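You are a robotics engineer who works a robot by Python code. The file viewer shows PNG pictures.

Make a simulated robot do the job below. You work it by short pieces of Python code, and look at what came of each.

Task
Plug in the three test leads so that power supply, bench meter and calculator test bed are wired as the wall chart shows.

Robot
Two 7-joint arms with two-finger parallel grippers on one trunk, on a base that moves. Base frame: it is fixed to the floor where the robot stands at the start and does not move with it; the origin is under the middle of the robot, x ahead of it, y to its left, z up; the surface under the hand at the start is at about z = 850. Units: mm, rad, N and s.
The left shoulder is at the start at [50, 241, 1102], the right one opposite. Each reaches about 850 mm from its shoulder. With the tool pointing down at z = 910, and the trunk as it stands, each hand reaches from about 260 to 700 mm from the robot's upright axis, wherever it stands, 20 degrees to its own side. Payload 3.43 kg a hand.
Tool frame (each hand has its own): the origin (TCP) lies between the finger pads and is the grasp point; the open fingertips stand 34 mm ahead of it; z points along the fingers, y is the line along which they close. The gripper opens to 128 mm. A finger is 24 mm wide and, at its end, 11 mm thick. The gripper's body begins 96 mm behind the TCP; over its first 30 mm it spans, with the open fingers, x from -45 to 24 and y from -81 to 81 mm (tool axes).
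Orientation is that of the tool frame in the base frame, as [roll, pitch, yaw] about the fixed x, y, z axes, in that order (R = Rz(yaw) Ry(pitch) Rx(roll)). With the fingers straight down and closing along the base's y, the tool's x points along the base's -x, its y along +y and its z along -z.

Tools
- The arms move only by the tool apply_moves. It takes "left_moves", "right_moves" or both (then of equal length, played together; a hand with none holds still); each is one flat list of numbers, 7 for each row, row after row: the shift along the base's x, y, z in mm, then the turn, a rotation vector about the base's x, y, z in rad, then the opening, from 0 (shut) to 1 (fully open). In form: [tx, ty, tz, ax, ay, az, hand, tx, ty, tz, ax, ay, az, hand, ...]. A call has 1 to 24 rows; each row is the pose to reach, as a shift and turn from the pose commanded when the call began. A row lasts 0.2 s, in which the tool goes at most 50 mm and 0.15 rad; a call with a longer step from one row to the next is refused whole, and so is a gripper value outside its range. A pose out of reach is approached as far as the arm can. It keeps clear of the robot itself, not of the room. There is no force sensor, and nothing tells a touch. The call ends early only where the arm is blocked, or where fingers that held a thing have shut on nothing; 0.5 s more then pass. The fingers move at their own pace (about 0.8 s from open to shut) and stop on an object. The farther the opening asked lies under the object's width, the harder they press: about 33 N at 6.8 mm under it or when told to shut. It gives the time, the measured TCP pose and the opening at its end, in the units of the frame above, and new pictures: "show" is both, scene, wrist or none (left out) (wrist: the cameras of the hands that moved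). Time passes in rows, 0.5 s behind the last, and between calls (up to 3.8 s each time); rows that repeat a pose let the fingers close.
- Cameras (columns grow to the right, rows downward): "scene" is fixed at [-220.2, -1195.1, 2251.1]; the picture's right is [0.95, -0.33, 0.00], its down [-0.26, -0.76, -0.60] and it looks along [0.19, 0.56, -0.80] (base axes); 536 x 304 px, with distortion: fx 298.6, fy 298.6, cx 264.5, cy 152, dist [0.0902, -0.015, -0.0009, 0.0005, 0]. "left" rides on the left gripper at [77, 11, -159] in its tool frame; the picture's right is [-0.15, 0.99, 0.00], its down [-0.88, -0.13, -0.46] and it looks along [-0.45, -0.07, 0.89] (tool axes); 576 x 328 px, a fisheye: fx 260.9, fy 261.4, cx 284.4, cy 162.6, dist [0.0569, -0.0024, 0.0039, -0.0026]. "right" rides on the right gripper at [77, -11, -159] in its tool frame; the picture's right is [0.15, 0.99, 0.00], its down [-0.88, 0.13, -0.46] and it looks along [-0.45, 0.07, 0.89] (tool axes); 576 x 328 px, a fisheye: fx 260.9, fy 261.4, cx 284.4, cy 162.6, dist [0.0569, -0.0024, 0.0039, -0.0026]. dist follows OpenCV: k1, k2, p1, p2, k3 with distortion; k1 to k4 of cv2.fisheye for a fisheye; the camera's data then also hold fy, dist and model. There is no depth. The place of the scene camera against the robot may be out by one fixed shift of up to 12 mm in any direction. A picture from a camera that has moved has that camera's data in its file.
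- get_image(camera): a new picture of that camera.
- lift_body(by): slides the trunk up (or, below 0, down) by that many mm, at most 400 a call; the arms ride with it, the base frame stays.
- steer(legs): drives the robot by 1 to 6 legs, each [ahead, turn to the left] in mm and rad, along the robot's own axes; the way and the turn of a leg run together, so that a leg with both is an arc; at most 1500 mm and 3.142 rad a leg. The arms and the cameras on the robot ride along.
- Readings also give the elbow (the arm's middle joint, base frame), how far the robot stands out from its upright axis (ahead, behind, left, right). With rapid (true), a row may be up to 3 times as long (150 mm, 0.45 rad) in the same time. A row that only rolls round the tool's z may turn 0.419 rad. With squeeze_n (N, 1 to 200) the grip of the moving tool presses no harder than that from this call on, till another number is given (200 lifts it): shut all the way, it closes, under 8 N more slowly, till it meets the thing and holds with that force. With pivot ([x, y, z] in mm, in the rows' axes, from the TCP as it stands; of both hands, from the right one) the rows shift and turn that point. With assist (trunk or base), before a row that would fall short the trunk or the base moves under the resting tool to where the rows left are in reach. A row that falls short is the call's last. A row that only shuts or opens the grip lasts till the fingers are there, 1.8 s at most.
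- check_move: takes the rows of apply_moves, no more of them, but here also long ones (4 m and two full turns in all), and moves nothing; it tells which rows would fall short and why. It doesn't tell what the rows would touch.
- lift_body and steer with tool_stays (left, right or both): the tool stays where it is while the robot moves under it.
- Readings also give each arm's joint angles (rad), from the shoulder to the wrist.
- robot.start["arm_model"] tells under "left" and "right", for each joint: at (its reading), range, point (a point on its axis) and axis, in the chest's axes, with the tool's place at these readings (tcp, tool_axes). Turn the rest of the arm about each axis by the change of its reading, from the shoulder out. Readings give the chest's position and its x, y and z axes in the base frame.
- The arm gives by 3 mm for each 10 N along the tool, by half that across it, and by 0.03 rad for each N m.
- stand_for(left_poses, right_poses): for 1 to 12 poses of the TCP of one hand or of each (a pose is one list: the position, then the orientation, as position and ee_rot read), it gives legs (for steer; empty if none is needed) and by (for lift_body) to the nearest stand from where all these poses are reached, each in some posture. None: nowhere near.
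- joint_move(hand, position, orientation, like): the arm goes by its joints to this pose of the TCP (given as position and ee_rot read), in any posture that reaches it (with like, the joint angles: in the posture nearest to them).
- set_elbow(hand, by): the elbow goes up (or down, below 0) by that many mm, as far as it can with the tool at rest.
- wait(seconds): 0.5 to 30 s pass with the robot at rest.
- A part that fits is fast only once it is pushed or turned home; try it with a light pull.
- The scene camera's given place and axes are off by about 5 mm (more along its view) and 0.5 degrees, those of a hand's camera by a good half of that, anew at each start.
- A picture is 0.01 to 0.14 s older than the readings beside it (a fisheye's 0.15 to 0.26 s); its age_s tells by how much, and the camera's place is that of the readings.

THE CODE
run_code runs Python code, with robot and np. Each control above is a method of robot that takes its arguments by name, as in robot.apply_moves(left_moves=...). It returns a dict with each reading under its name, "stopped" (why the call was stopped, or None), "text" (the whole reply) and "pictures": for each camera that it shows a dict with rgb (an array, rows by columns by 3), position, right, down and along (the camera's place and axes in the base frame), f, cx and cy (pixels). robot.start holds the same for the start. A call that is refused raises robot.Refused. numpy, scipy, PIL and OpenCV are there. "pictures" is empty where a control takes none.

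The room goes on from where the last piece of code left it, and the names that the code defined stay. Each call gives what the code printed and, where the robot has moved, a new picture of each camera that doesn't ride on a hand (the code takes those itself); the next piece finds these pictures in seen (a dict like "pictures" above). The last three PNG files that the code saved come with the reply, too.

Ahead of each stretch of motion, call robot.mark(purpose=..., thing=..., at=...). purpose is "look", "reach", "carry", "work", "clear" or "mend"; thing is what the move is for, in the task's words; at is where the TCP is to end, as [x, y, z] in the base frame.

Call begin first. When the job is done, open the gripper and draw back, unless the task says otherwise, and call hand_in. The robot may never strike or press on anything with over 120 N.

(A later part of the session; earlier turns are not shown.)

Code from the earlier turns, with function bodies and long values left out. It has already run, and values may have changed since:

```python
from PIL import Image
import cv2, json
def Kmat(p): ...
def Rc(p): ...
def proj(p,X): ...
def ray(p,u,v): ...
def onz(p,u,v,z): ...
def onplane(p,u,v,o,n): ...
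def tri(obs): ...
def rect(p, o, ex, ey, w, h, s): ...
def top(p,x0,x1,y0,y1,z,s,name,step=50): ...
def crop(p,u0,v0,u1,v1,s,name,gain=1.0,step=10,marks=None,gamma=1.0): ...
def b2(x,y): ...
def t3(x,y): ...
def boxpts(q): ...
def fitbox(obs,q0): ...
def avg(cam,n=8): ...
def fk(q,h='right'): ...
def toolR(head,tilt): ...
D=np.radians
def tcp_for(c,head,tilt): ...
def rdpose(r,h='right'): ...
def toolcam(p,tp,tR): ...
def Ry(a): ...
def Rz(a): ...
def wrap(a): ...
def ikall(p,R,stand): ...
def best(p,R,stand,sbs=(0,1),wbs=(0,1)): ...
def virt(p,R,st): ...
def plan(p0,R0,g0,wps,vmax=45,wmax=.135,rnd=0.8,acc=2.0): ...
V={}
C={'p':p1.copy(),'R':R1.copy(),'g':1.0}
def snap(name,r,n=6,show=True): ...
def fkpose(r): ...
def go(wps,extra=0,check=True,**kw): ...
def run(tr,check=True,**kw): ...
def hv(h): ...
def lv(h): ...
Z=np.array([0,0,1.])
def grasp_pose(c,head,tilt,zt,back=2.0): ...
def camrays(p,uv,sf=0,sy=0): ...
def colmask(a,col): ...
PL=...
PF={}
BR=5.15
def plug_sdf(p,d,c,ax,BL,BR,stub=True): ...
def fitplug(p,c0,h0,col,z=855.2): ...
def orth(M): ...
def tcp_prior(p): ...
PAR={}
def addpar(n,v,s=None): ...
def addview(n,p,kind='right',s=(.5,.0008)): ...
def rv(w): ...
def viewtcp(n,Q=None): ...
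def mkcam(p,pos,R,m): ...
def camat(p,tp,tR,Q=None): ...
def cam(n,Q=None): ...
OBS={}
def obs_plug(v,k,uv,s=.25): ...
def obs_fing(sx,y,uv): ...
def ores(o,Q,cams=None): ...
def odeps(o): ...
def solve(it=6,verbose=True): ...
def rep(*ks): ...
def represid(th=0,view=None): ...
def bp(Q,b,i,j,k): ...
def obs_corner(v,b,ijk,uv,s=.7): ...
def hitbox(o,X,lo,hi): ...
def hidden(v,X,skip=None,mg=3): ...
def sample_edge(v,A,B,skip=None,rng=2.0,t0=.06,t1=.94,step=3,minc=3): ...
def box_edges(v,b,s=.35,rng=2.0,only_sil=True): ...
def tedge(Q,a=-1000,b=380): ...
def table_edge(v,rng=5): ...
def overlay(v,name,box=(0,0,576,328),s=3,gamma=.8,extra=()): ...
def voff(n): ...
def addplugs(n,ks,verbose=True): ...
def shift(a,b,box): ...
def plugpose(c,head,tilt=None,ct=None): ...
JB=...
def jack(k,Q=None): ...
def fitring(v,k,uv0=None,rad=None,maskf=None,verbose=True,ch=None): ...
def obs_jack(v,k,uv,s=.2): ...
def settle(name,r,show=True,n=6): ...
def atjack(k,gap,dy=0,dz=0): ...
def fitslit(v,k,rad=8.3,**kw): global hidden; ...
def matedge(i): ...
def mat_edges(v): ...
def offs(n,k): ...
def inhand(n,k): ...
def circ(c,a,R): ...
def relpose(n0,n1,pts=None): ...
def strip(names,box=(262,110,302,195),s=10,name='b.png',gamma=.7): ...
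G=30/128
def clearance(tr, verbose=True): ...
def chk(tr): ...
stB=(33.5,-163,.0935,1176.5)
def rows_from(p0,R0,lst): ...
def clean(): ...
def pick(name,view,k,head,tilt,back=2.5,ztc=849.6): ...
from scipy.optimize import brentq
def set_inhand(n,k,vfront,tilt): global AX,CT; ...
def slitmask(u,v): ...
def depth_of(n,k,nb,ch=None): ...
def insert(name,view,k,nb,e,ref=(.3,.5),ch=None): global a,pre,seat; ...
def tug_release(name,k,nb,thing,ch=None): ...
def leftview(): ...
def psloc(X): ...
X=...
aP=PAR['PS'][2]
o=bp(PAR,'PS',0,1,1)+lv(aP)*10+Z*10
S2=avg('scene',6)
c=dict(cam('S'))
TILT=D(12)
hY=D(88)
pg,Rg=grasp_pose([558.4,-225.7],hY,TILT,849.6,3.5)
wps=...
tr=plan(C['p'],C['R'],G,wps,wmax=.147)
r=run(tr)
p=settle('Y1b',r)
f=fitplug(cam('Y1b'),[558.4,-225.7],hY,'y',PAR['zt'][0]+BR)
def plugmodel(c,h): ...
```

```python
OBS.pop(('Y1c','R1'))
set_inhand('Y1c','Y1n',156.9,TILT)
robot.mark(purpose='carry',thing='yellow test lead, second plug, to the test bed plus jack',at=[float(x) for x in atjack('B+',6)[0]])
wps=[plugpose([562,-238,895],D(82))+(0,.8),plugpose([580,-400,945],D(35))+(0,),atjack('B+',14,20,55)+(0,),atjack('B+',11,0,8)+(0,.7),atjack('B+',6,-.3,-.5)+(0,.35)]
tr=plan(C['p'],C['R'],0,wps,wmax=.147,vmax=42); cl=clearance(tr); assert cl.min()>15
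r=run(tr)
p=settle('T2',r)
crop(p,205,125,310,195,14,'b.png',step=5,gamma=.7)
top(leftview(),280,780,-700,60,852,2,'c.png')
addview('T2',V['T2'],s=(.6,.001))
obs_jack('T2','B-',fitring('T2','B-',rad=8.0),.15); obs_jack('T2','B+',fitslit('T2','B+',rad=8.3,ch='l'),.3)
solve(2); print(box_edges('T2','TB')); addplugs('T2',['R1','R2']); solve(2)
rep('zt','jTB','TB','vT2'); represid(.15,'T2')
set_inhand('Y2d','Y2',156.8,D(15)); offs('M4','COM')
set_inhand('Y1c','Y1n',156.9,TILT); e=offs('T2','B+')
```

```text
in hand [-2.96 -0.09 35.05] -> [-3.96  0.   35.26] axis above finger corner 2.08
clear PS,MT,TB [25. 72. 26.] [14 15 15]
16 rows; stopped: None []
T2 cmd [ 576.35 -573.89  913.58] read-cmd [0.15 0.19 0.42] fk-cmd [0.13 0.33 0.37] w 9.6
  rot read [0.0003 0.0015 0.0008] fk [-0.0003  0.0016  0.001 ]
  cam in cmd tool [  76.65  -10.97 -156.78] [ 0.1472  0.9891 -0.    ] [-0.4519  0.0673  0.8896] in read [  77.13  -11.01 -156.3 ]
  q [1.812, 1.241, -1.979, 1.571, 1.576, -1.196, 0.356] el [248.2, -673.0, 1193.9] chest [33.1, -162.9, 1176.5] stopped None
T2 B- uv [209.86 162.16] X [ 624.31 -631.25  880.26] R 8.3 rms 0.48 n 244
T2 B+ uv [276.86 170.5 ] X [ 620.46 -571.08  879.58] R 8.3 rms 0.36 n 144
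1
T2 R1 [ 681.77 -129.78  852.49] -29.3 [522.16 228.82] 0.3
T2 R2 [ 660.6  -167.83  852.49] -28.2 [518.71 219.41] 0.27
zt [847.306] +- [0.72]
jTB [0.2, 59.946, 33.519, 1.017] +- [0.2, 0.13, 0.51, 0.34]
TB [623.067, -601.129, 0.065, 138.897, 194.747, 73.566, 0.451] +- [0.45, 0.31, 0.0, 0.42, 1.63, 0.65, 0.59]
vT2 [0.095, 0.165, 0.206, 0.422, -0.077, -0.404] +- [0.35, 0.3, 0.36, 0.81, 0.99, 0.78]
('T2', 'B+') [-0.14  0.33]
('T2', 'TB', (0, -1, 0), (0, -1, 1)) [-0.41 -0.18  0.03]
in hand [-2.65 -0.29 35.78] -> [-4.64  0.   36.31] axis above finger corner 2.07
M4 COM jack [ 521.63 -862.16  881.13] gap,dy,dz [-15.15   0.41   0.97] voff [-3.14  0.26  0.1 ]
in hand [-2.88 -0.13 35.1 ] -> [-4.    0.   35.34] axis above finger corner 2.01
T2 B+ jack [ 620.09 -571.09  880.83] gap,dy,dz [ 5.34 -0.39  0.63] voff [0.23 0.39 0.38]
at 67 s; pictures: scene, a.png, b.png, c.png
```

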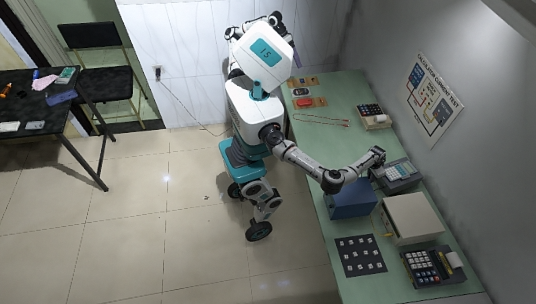

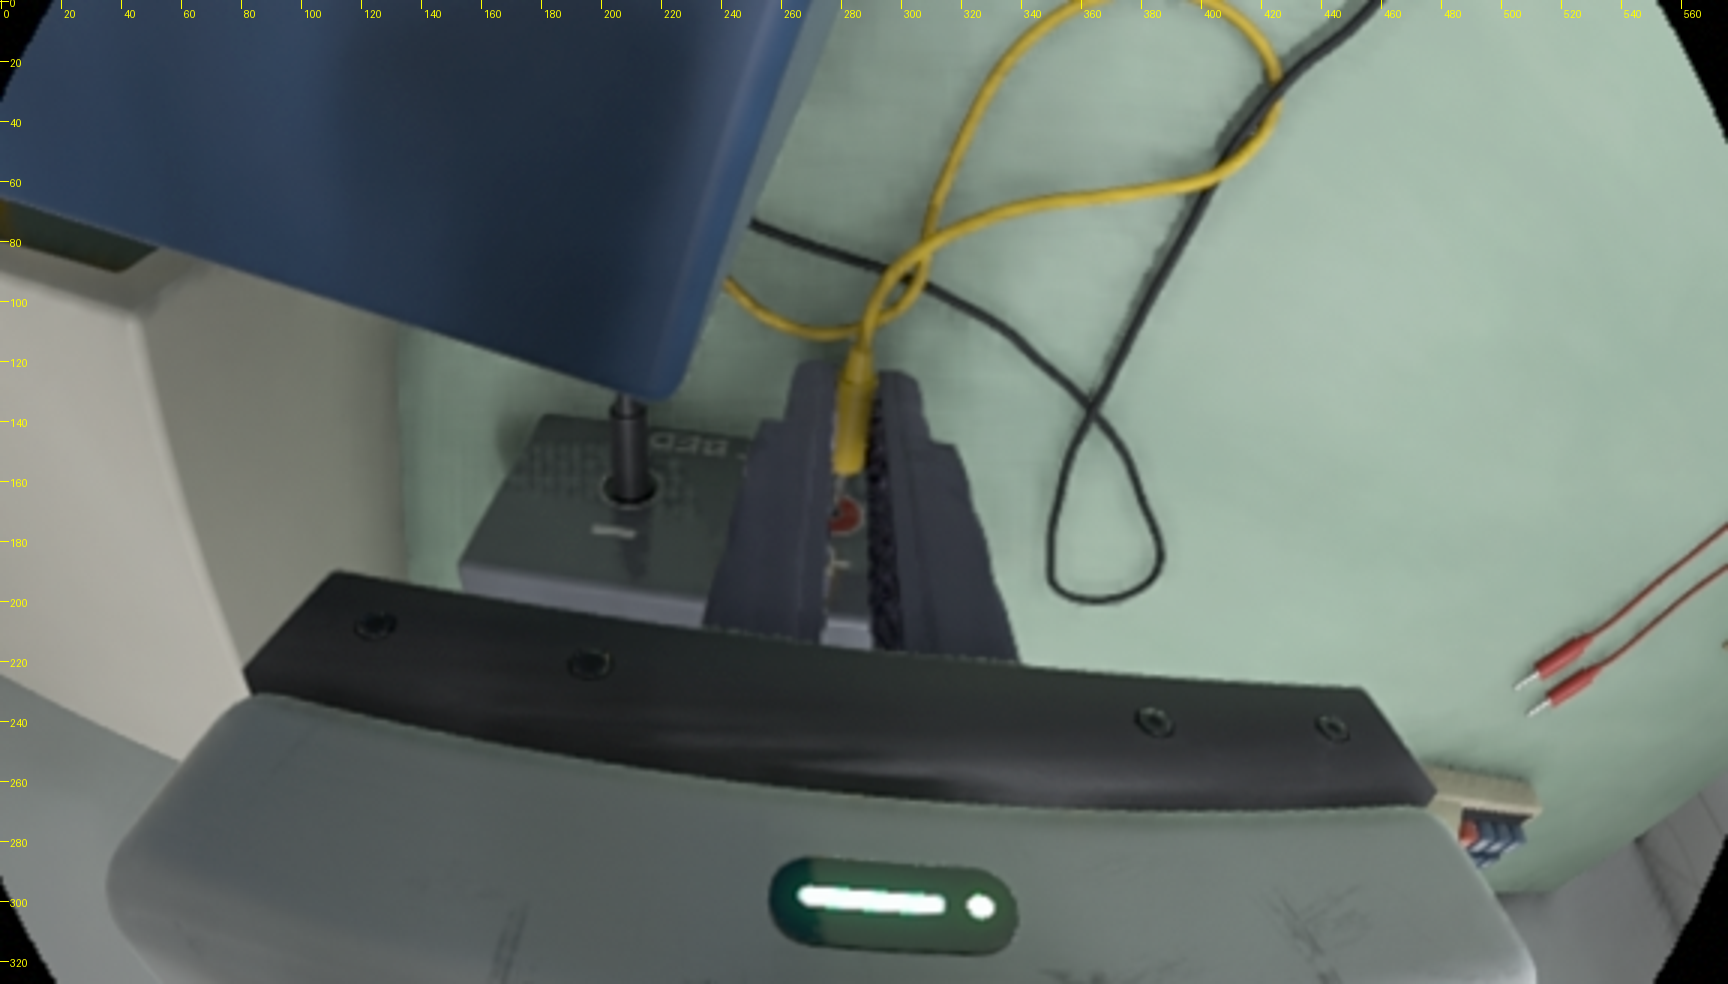

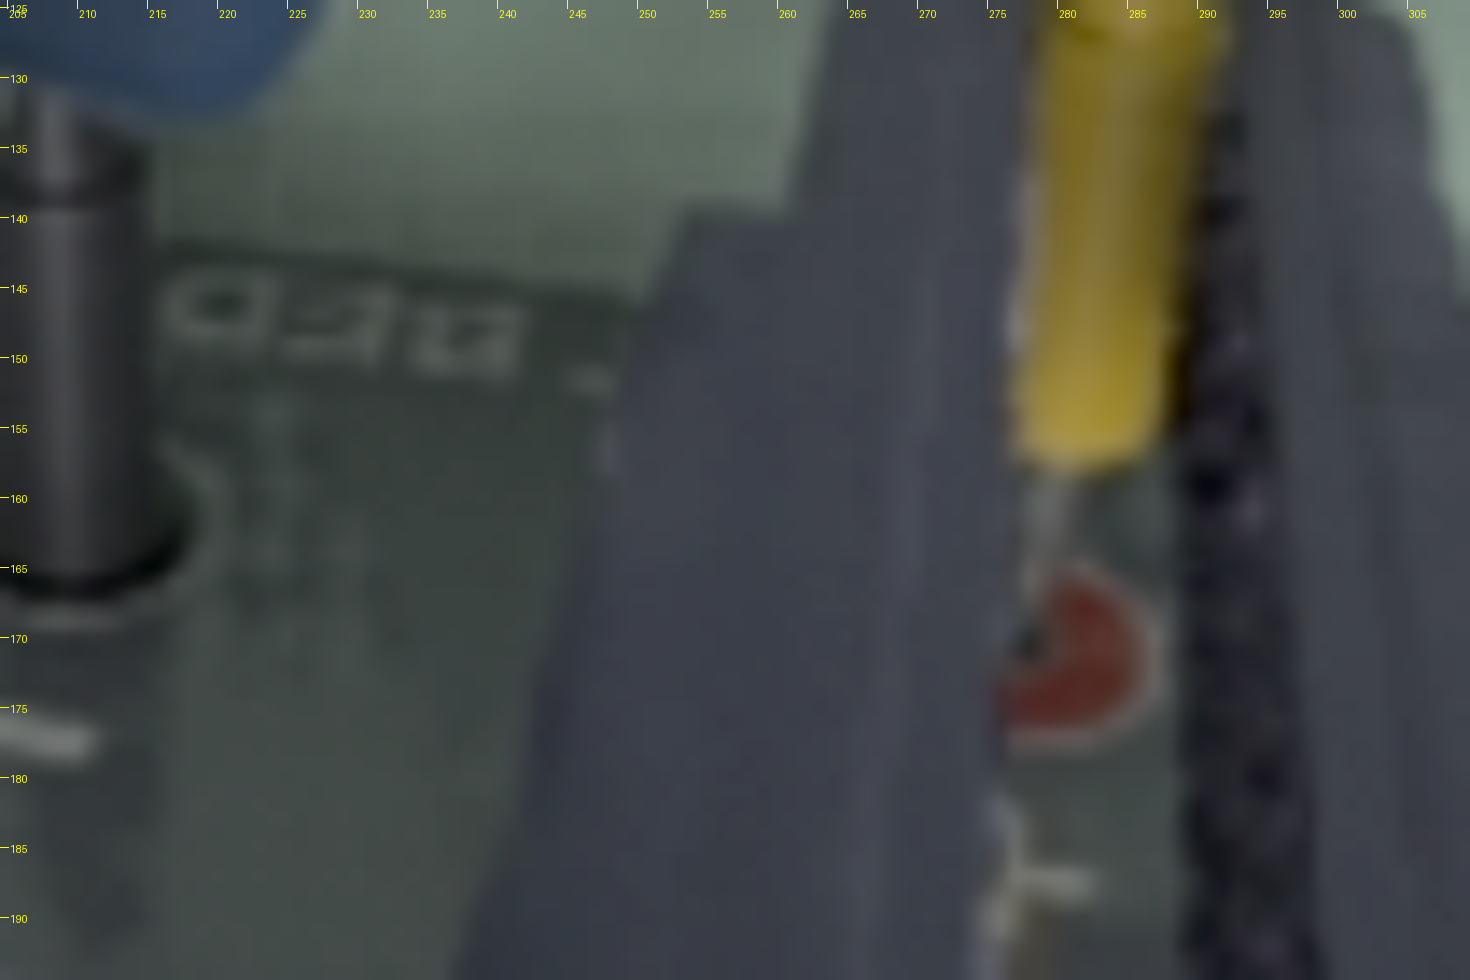

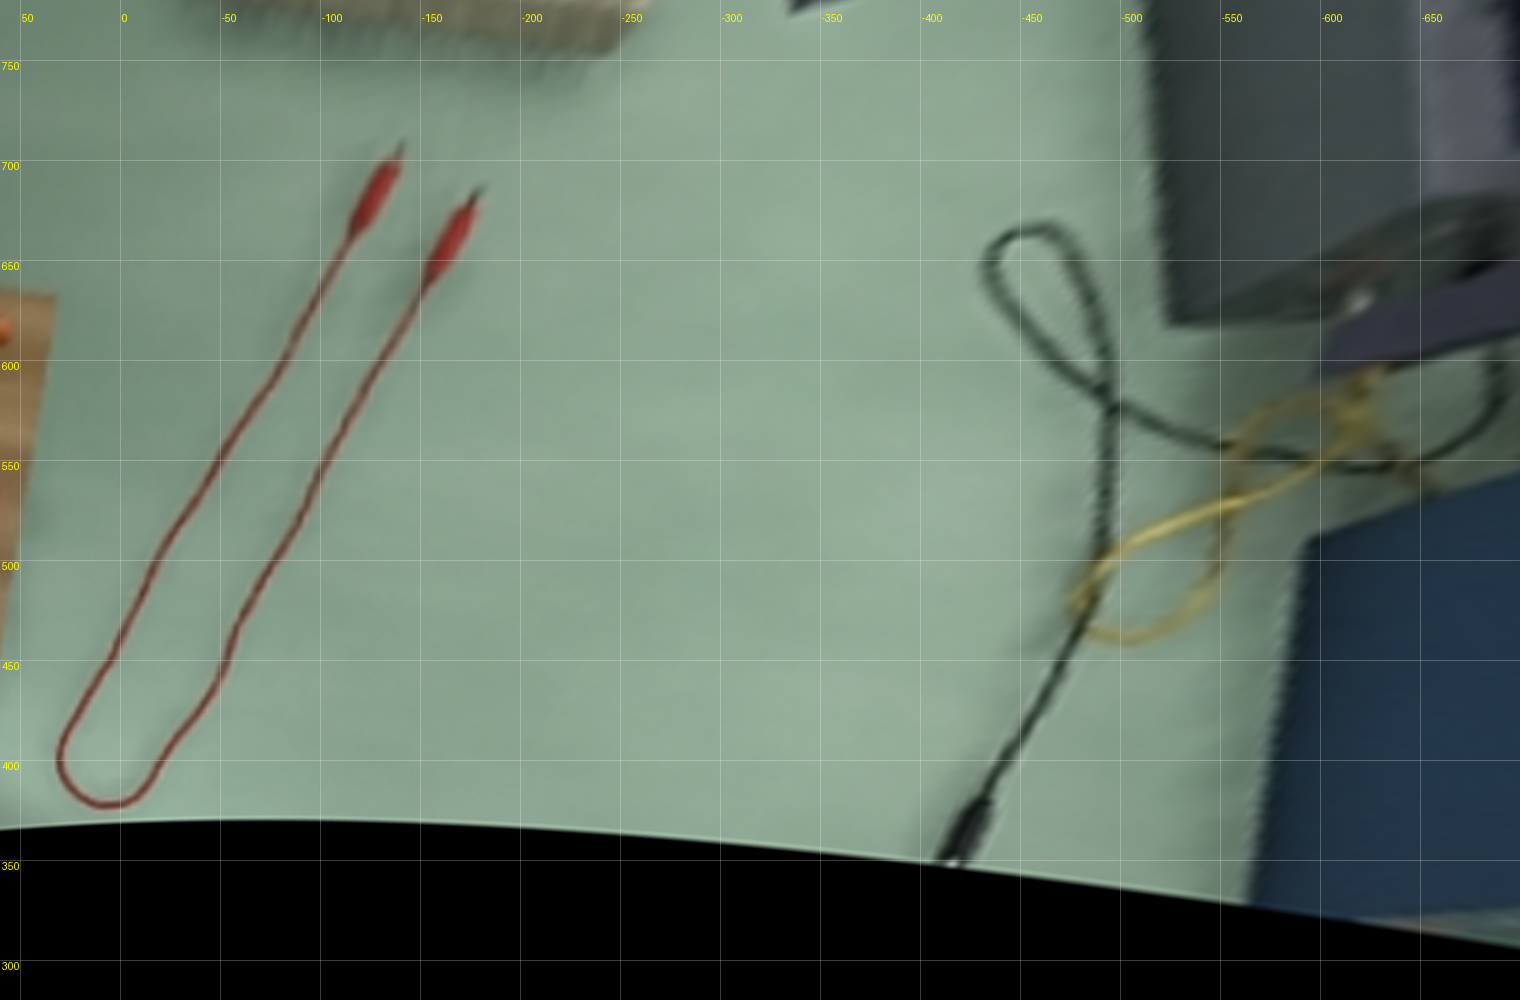

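```python
OBS.pop(('T2','B-')); obs_jack('T2','B+',(277.2,170.9),.2); solve(2)
set_inhand('Y1c','Y1n',157.2,TILT); e=offs('T2','B+')
TRK={}
def depth_of(n,k,nb,ch=None):
    # nb: pixel box on the panel in the view taken before the push
    v=TRK['view']; c=cam(v); a=PAR[JB[k][0]][2]; u0,v0,u1,v1=nb; ctr=np.array([(u0+u1-1)/2,(v0+v1-1)/2]); X=onplane(c,*ctr,jack(k),hv(a))
    dp=V[n]['cmd'][0]-V[v]['cmd'][0]; s0=dp@hv(a); pred=lambda s:proj(c,X-dp+hv(a)*(s0-s))
    A=(V[v]['rgbf'][v0:v1,u0:u1]@[.3,.59,.11]).astype(np.float32); B=(V[n]['rgbf']@[.3,.59,.11]).astype(np.float32)
    g=np.round(pred(s0-2)-ctr).astype(int); m=cv2.matchTemplate(B[v0+g[1]-5:v1+g[1]+5,u0+g[0]-4:u1+g[0]+4],A,cv2.TM_CCOEFF_NORMED); j,i=np.unravel_index(m.argmax(),m.shape)
    W=np.float32([[1,0,u0+g[0]+i-4],[0,1,v0+g[1]+j-5]]); cc,W=cv2.findTransformECC(A,B,W,cv2.MOTION_TRANSLATION,(3,100,1e-6),None,1)
    uv=ctr+W[:,2]-[u0,v0]; s=brentq(lambda s:pred(s)[1]-uv[1],-10,45); return s-TRK['gap']
TRK.update(view='T2',gap=e[0]); NB=(193,171,216,183)
robot.mark(purpose='work',thing='yellow test lead plug into the test bed plus jack',at=[float(x) for x in C['p']+hv(.064)*20])
print(insert('T2','T2','B+',NB,e,ref=(.2,.5)))
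```

```text
in hand [-2.9  -0.14 35.14] -> [-4.33  0.   35.45] axis above finger corner 1.98
T2 B+ jack [ 620.43 -570.83  880.46] gap,dy,dz [5.44 0.09 0.17] voff [0.15 0.15 0.5 ]
4 rows; stopped: None []
T2i cmd [ 586.78 -573.33  913.26] read-cmd [-0.58 -0.87  0.74] fk-cmd [-1.11 -1.69  0.89] w 9.6
  rot read [0.0003 0.0015 0.0008] fk [-0.0018  0.0014 -0.0007]
  cam in cmd tool [  77.45  -10.45 -159.23] [0.146  0.9893 0.0011] [-0.4505  0.0654  0.8904] in read [  77.22   -9.47 -158.26]
  q [1.801, 1.213, -1.972, 1.529, 1.588, -1.194, 0.342] el [254.3, -668.8, 1196.5] chest [33.2, -163.8, 1176.1] stopped None
depth 3.66 plug shift [ 0.15 -0.  ]
5 rows; stopped: None []
T2h cmd [ 599.45 -572.52  913.26] read-cmd [-1.95 -0.58  1.84] fk-cmd [-2.86 -1.41  1.37] w 9.6
  rot read [-0.0011  0.0084 -0.0004] fk [-0.0012  0.0082  0.0004]
  cam in cmd tool [  78.5   -11.09 -159.65] [ 0.1466  0.9892 -0.0023] [-0.4428  0.0678  0.8941] in read [  78.27  -10.75 -156.78]
  q [1.785, 1.171, -1.962, 1.468, 1.611, -1.197, 0.318] el [268.3, -661.6, 1196.8] chest [32.6, -163.7, 1176.1] stopped None
depth 14.3 plug shift [-0.1 -0. ]
True
at 70 s; pictures: scene, b.png
```

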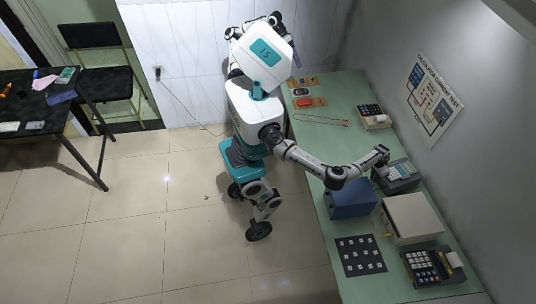

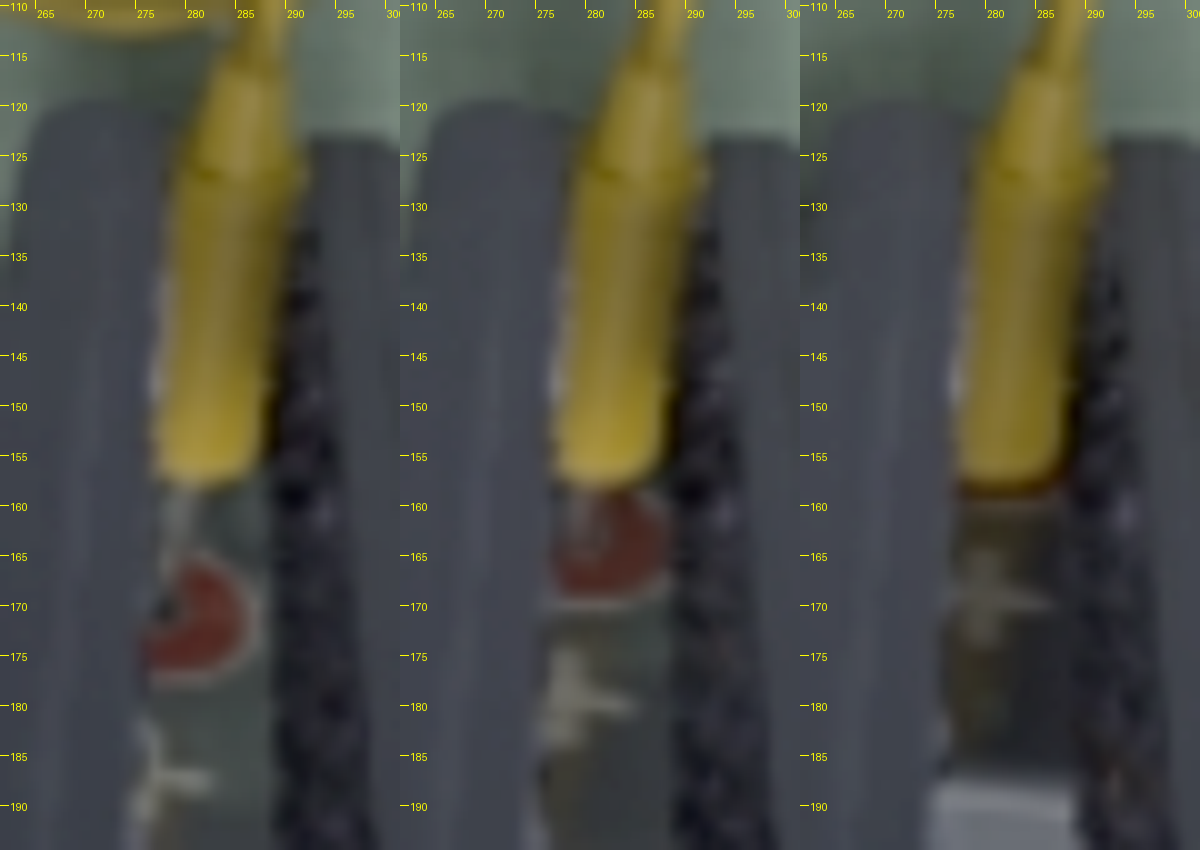

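```python
seat-=.4
ok=tug_release('T2','B+',NB,'yellow test lead plug in the test bed'); assert ok
Image.open('b.png').save('c.png')
TILT=D(15); hR=D(-28.4)
pg,Rg=grasp_pose(PAR['R2'],hR,TILT,849.5,3.5)
robot.mark(purpose='reach',thing='red test lead, first plug',at=[float(x) for x in pg])
wps=[(C['p']-C['R'][:,2]*45,C['R'],G,.7),([588,-500,985],toolR(D(-2),D(13)),G),([628,-250,980],toolR(D(-22),TILT),G),(pg+Z*30-hv(hR)*3,Rg,G)]
tr=plan(C['p'],C['R'],G,wps,wmax=.147); cl=clearance(tr); print(chk(tr+[(pg,Rg,G)]))
r=run(tr); p=settle('R2b',r)
addview('R2b',p); addplugs('R2b',['R2']); f=PF['R2b','R2']
overlay('R2b','b.png',(250,85,320,165),12,.7,plugmodel(f['c'],f['h']))
```

```text
2 rows; stopped: None []
T2t cmd [ 595.66 -572.76  913.26] read-cmd [ 1.54 -0.34  1.54] fk-cmd [ 0.52 -0.83  0.79] w 9.6
  rot read [-0.0014 -0.0027  0.0004] fk [ 0.0006 -0.0003  0.    ]
  cam in cmd tool [  75.52  -10.75 -158.2 ] [ 0.1465  0.9892 -0.0017] [-0.4524  0.0684  0.8892] in read [  76.93  -10.48 -157.19]
  q [1.785, 1.182, -1.96, 1.484, 1.602, -1.189, 0.326] el [264.9, -662.7, 1197.8] chest [33.5, -163.8, 1176.1] stopped None
depth 14.3 -> 14.1 panel shift [-0.15  0.27]
1 rows; stopped: None []
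T2o cmd [ 596.36 -572.72  913.26] read-cmd [-0.36  1.72  0.04] fk-cmd [-0.45 -1.11 -0.41] w 29.7
  rot read [-0.0014 -0.0027  0.0004] fk [-0.0013  0.0001  0.0012]
  cam in cmd tool [  77.11  -11.22 -156.19] [ 1.473e-01  9.891e-01 -9.000e-04] [-0.4508  0.0678  0.8901] in read [  76.48  -13.13 -156.27]
  q [1.784, 1.182, -1.962, 1.485, 1.6, -1.187, 0.326] el [264.9, -662.7, 1197.8] chest [33.6, -163.8, 1176.1] stopped None
clear PS,MT,TB [41. 78.  7.] [0 0 0]
every row is in reach
14 rows; stopped: None []
R2b cmd [ 647.57 -159.86  915.45] read-cmd [-0.57 -0.04  0.05] fk-cmd [-0.7  -0.54  0.17] w 29.7
  rot read [-0.0022  0.0032 -0.0038] fk [-0.0025  0.0029 -0.0013]
  cam in cmd tool [  75.86  -10.51 -156.42] [0.1436 0.9896 0.0023] [-0.4483  0.063   0.8917] in read [  75.66  -11.1  -156.06]
  q [1.663, 0.049, -1.887, 0.976, 1.56, -1.354, 1.532] el [413.0, -365.6, 1198.1] chest [33.1, -162.1, 1176.9] stopped None
R2b R2 [ 661.81 -168.13  852.42] -29.3 [283.06 123.87] 0.17
at 76 s; pictures: scene, c.png, a.png, b.png
```

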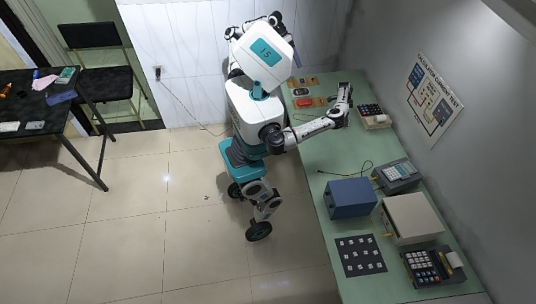

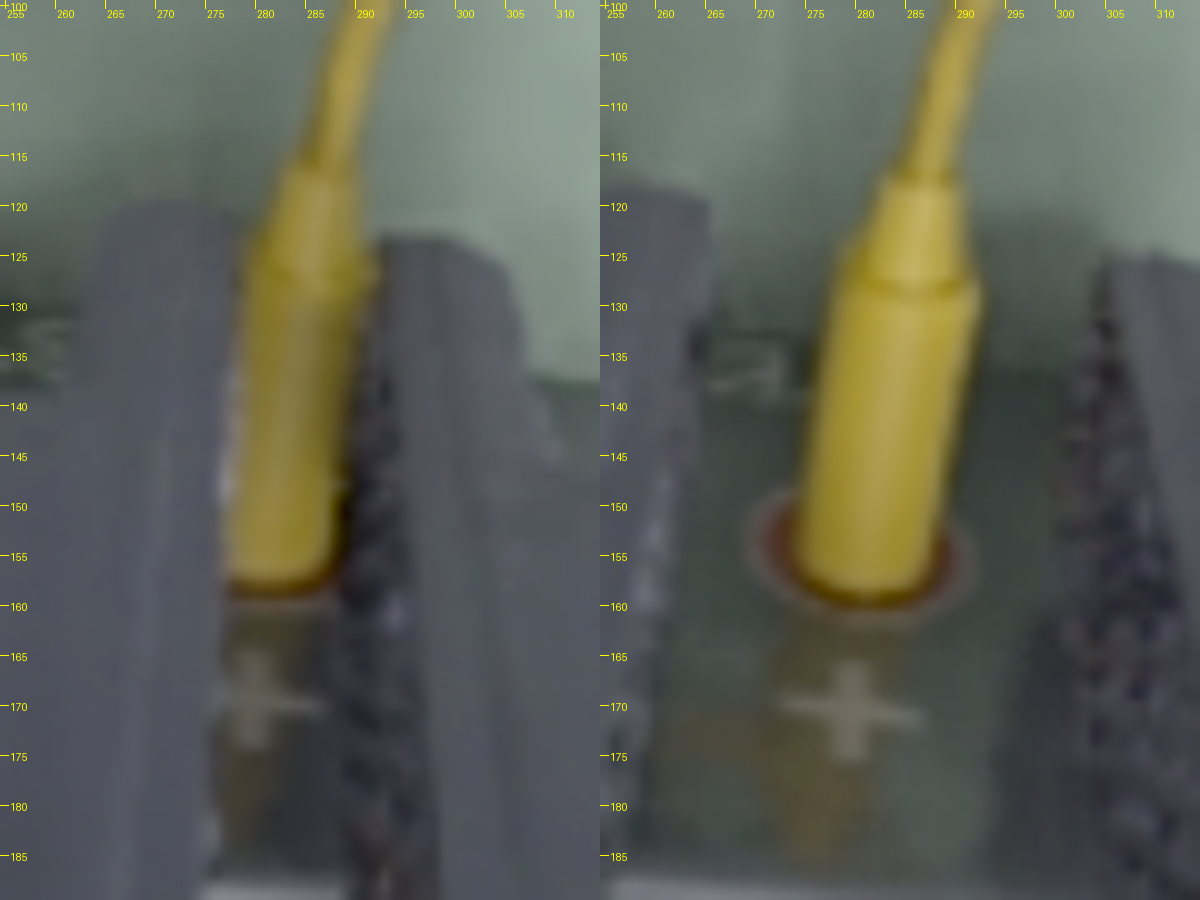

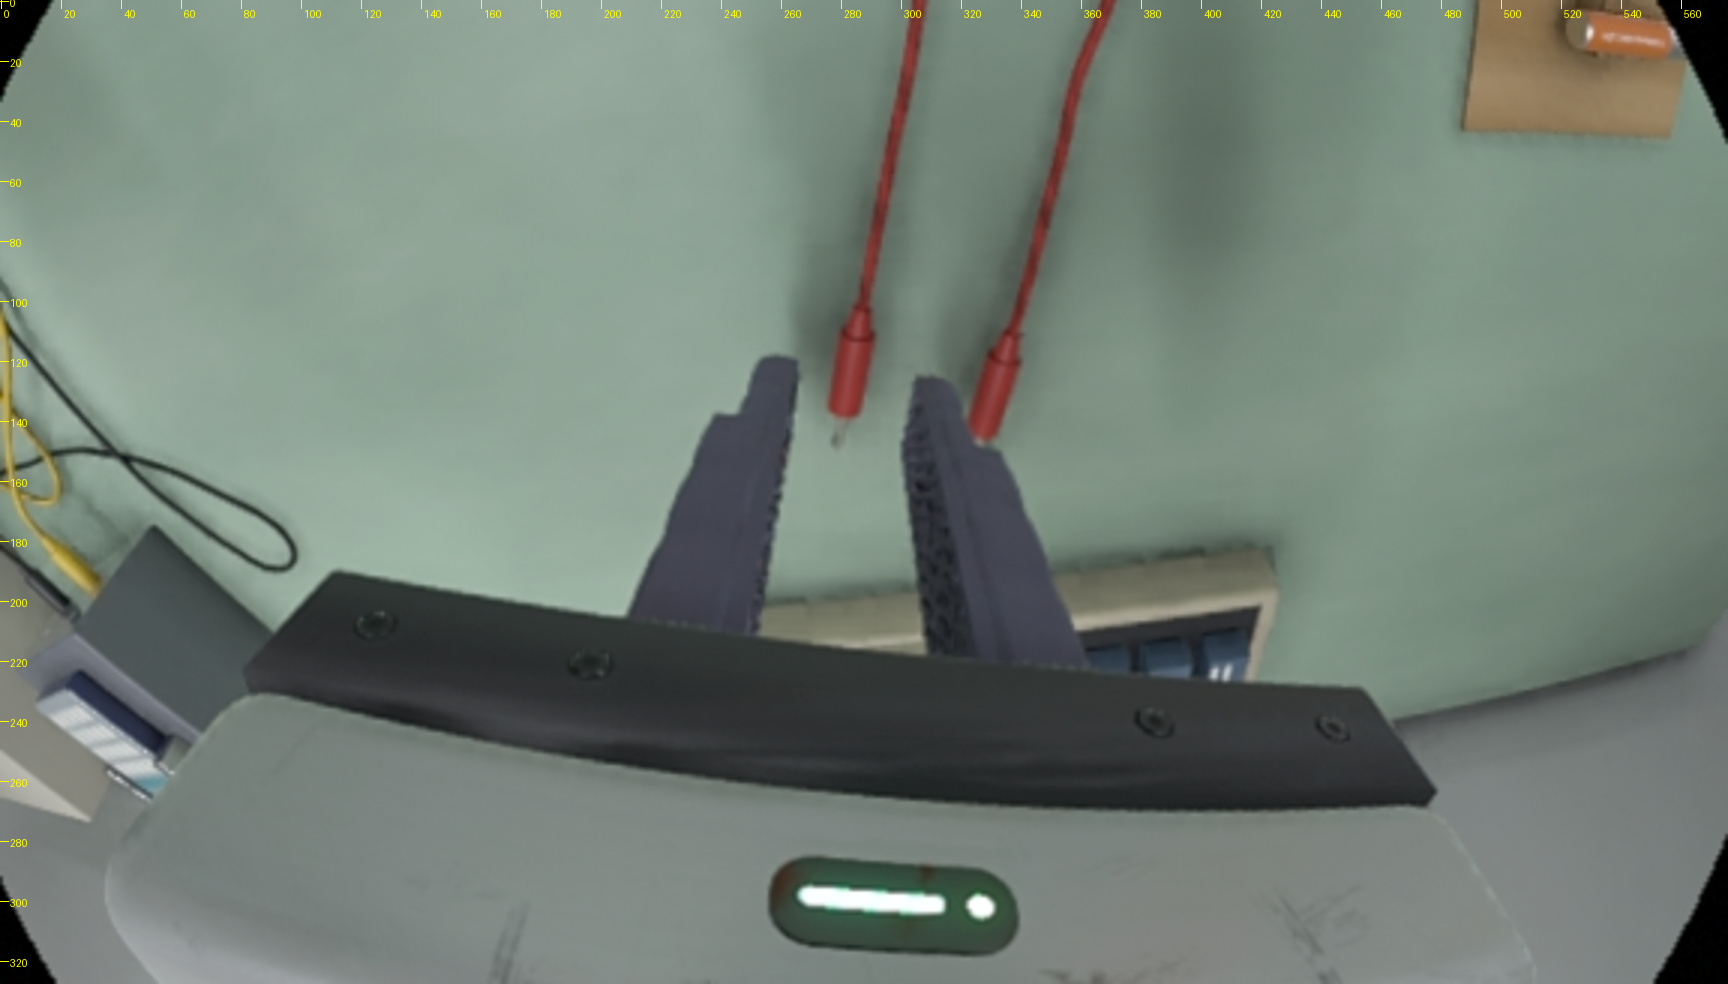

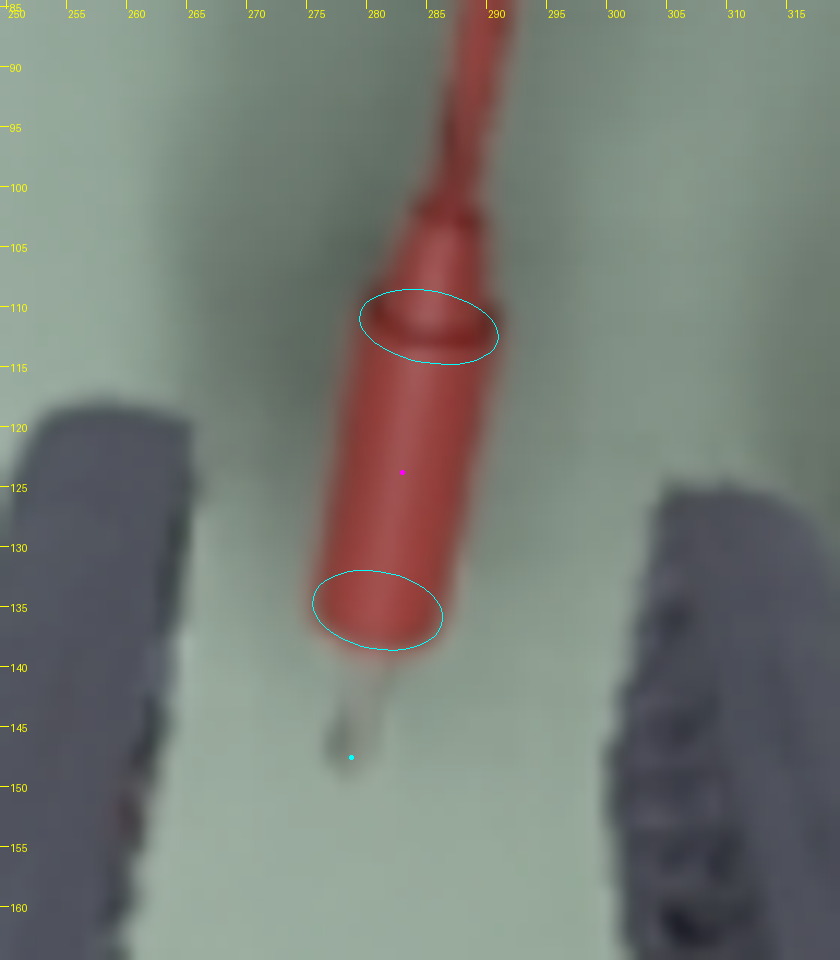

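```python
solve(1); print(voff('R2b'))
pick('R2','R2b','R2',D(-29),TILT,3.0,849.4)
addview('R2c',V['R2c']); addplugs('R2c',['R2']); solve(1); print(voff('R2c'),inhand('R2c','R2'))
```

```text
[-0.35983998  0.04781598 -0.24528624]
grasp [ 651.36 -162.08  885.35]
4 rows; stopped: None []
R2c cmd [ 651.36 -162.08  885.35] read-cmd [-0.06  0.58  0.55] fk-cmd [-0.53  0.05  0.94] w 29.6
  rot read [-0.0013  0.0028 -0.0001] fk [-0.0018  0.0027 -0.0005]
  cam in cmd tool [  77.62   -9.9  -158.54] [0.1475 0.989  0.0024] [-0.4486  0.0648  0.8914] in read [  77.73  -10.72 -157.76]
  q [1.604, 0.033, -1.897, 0.929, 1.529, -1.316, 1.529] el [413.2, -358.1, 1178.6] chest [33.0, -162.2, 1176.9] stopped None
1 rows; stopped: None []
R2d cmd [ 651.36 -162.08  885.35] read-cmd [-0.16  0.68  0.55] fk-cmd [-0.82  0.98  1.14] w 9.6
  rot read [-0.0013  0.0028 -0.0001] fk [0.0002 0.0034 0.0005]
  cam in cmd tool [  77.7    -9.95 -158.57] [0.1476 0.9891 0.0023] [-0.4483  0.0648  0.8916] in read [  77.68  -10.81 -157.74]
  q [1.604, 0.033, -1.895, 0.93, 1.529, -1.316, 1.529] el [414.5, -363.3, 1178.4] chest [33.1, -162.1, 1176.9] stopped None
R2c R2 [ 661.42 -167.77  852.63] -29.3 [281.83 139.57] 0.2
[-0.52463493  0.71604525  0.68923496] [-3.09728348 -0.42123496 35.30666209]
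at 78 s; pictures: scene, b.png
```

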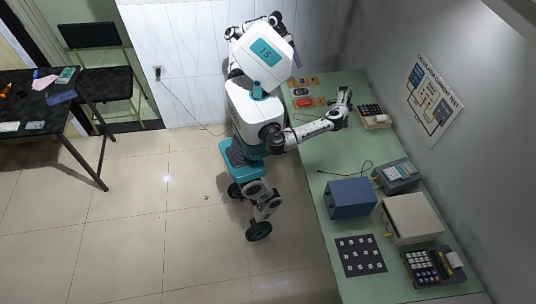

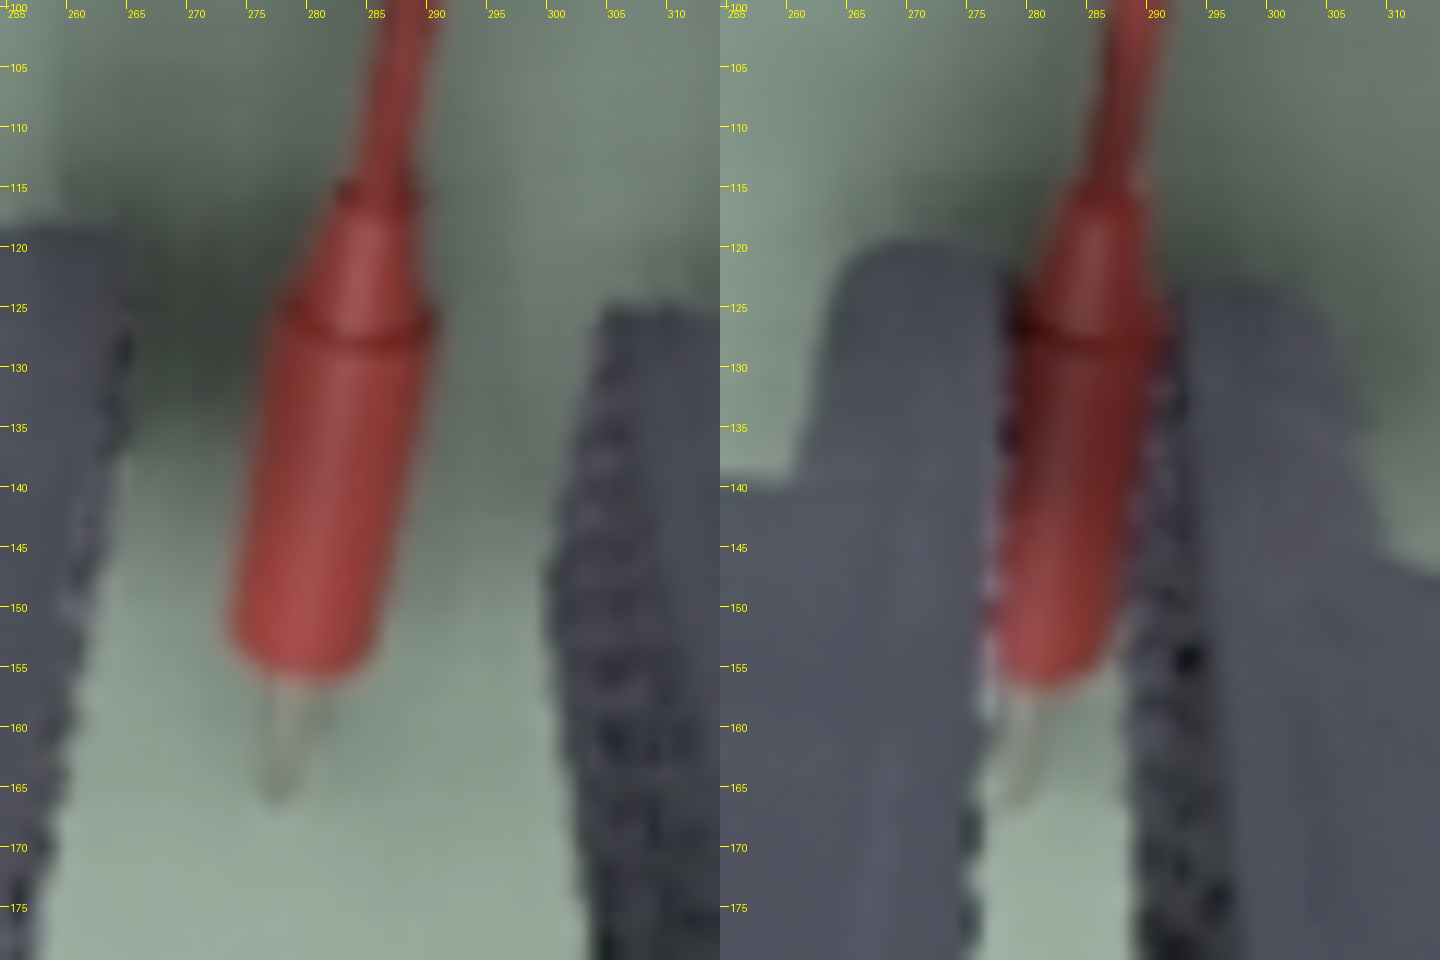

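```python
set_inhand('R2c','R2',156.5,TILT)
robot.mark(purpose='carry',thing='red test lead, first plug, to the bench meter mA jack',at=[float(x) for x in atjack('mA',6)[0]])
wps=[plugpose([655,-178,895],D(-28))+(0,.7),plugpose([600,-380,965],D(-20))+(0,),plugpose([562,-580,985],D(-12))+(0,),plugpose([550,-725,985],D(-8))+(0,.9),atjack('mA',14,12,90)+(0,.7)]
tr=plan(C['p'],C['R'],0,wps,wmax=.147,vmax=42); cl=clearance(tr); assert cl.min()>15
r=run(tr)
p=settle('N1',r)
top(leftview(),280,780,-700,60,852,2,'c.png')
crop(V['M6'],200,50,440,200,5,'b.png',step=20,gamma=.8)
```

```text
in hand [-3.1  -0.42 35.31] -> [-3.83  0.   35.5 ] axis above finger corner 2.65
clear PS,MT,TB [ 9. 24. 70.] [18 17 10]
Traceback (most recent call last):
  File "code43", line 5, in <module>
    tr=plan(C['p'],C['R'],0,wps,wmax=.147,vmax=42); cl=clearance(tr); assert cl.min()>15
                                                                             ^^^^^^^^^^^
AssertionError
at 78 s; pictures: none, as the robot has not moved
```

```python
wps=[plugpose([655,-178,895],D(-28))+(0,.7),plugpose([600,-380,965],D(-20))+(0,),plugpose([564,-580,987],D(-12))+(0,),plugpose([552,-760,987],D(-8))+(0,.9),atjack('mA',14,0,98)+(0,.7)]
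tr=plan(C['p'],C['R'],0,wps,wmax=.147,vmax=42); cl=clearance(tr); assert cl.min()>15
r=run(tr)
p=settle('N1',r)
top(leftview(),280,780,-700,60,852,2,'c.png')
crop(V['M6'],200,50,440,200,5,'b.png',step=20,gamma=.8)
```

```text
clear PS,MT,TB [26. 25. 71.] [18 17 10]
22 rows; stopped: None []
N1 cmd [ 474.11 -805.92 1012.56] read-cmd [ 1.69 -0.18  0.84] fk-cmd [-0.58  0.58  0.47] w 9.6
  rot read [-0.0031  0.0032 -0.0017] fk [-0.0029  0.0043 -0.0028]
  cam in cmd tool [  76.01  -10.09 -158.1 ] [0.1448 0.9894 0.0038] [-0.4472  0.062   0.8923] in read [  78.31  -10.78 -157.47]
  q [1.993, 1.637, -1.742, 1.307, 1.504, -1.548, -0.115] el [133.4, -709.2, 1174.9] chest [33.2, -162.1, 1177.1] stopped None
at 84 s; pictures: scene, a.png, c.png, b.png
```

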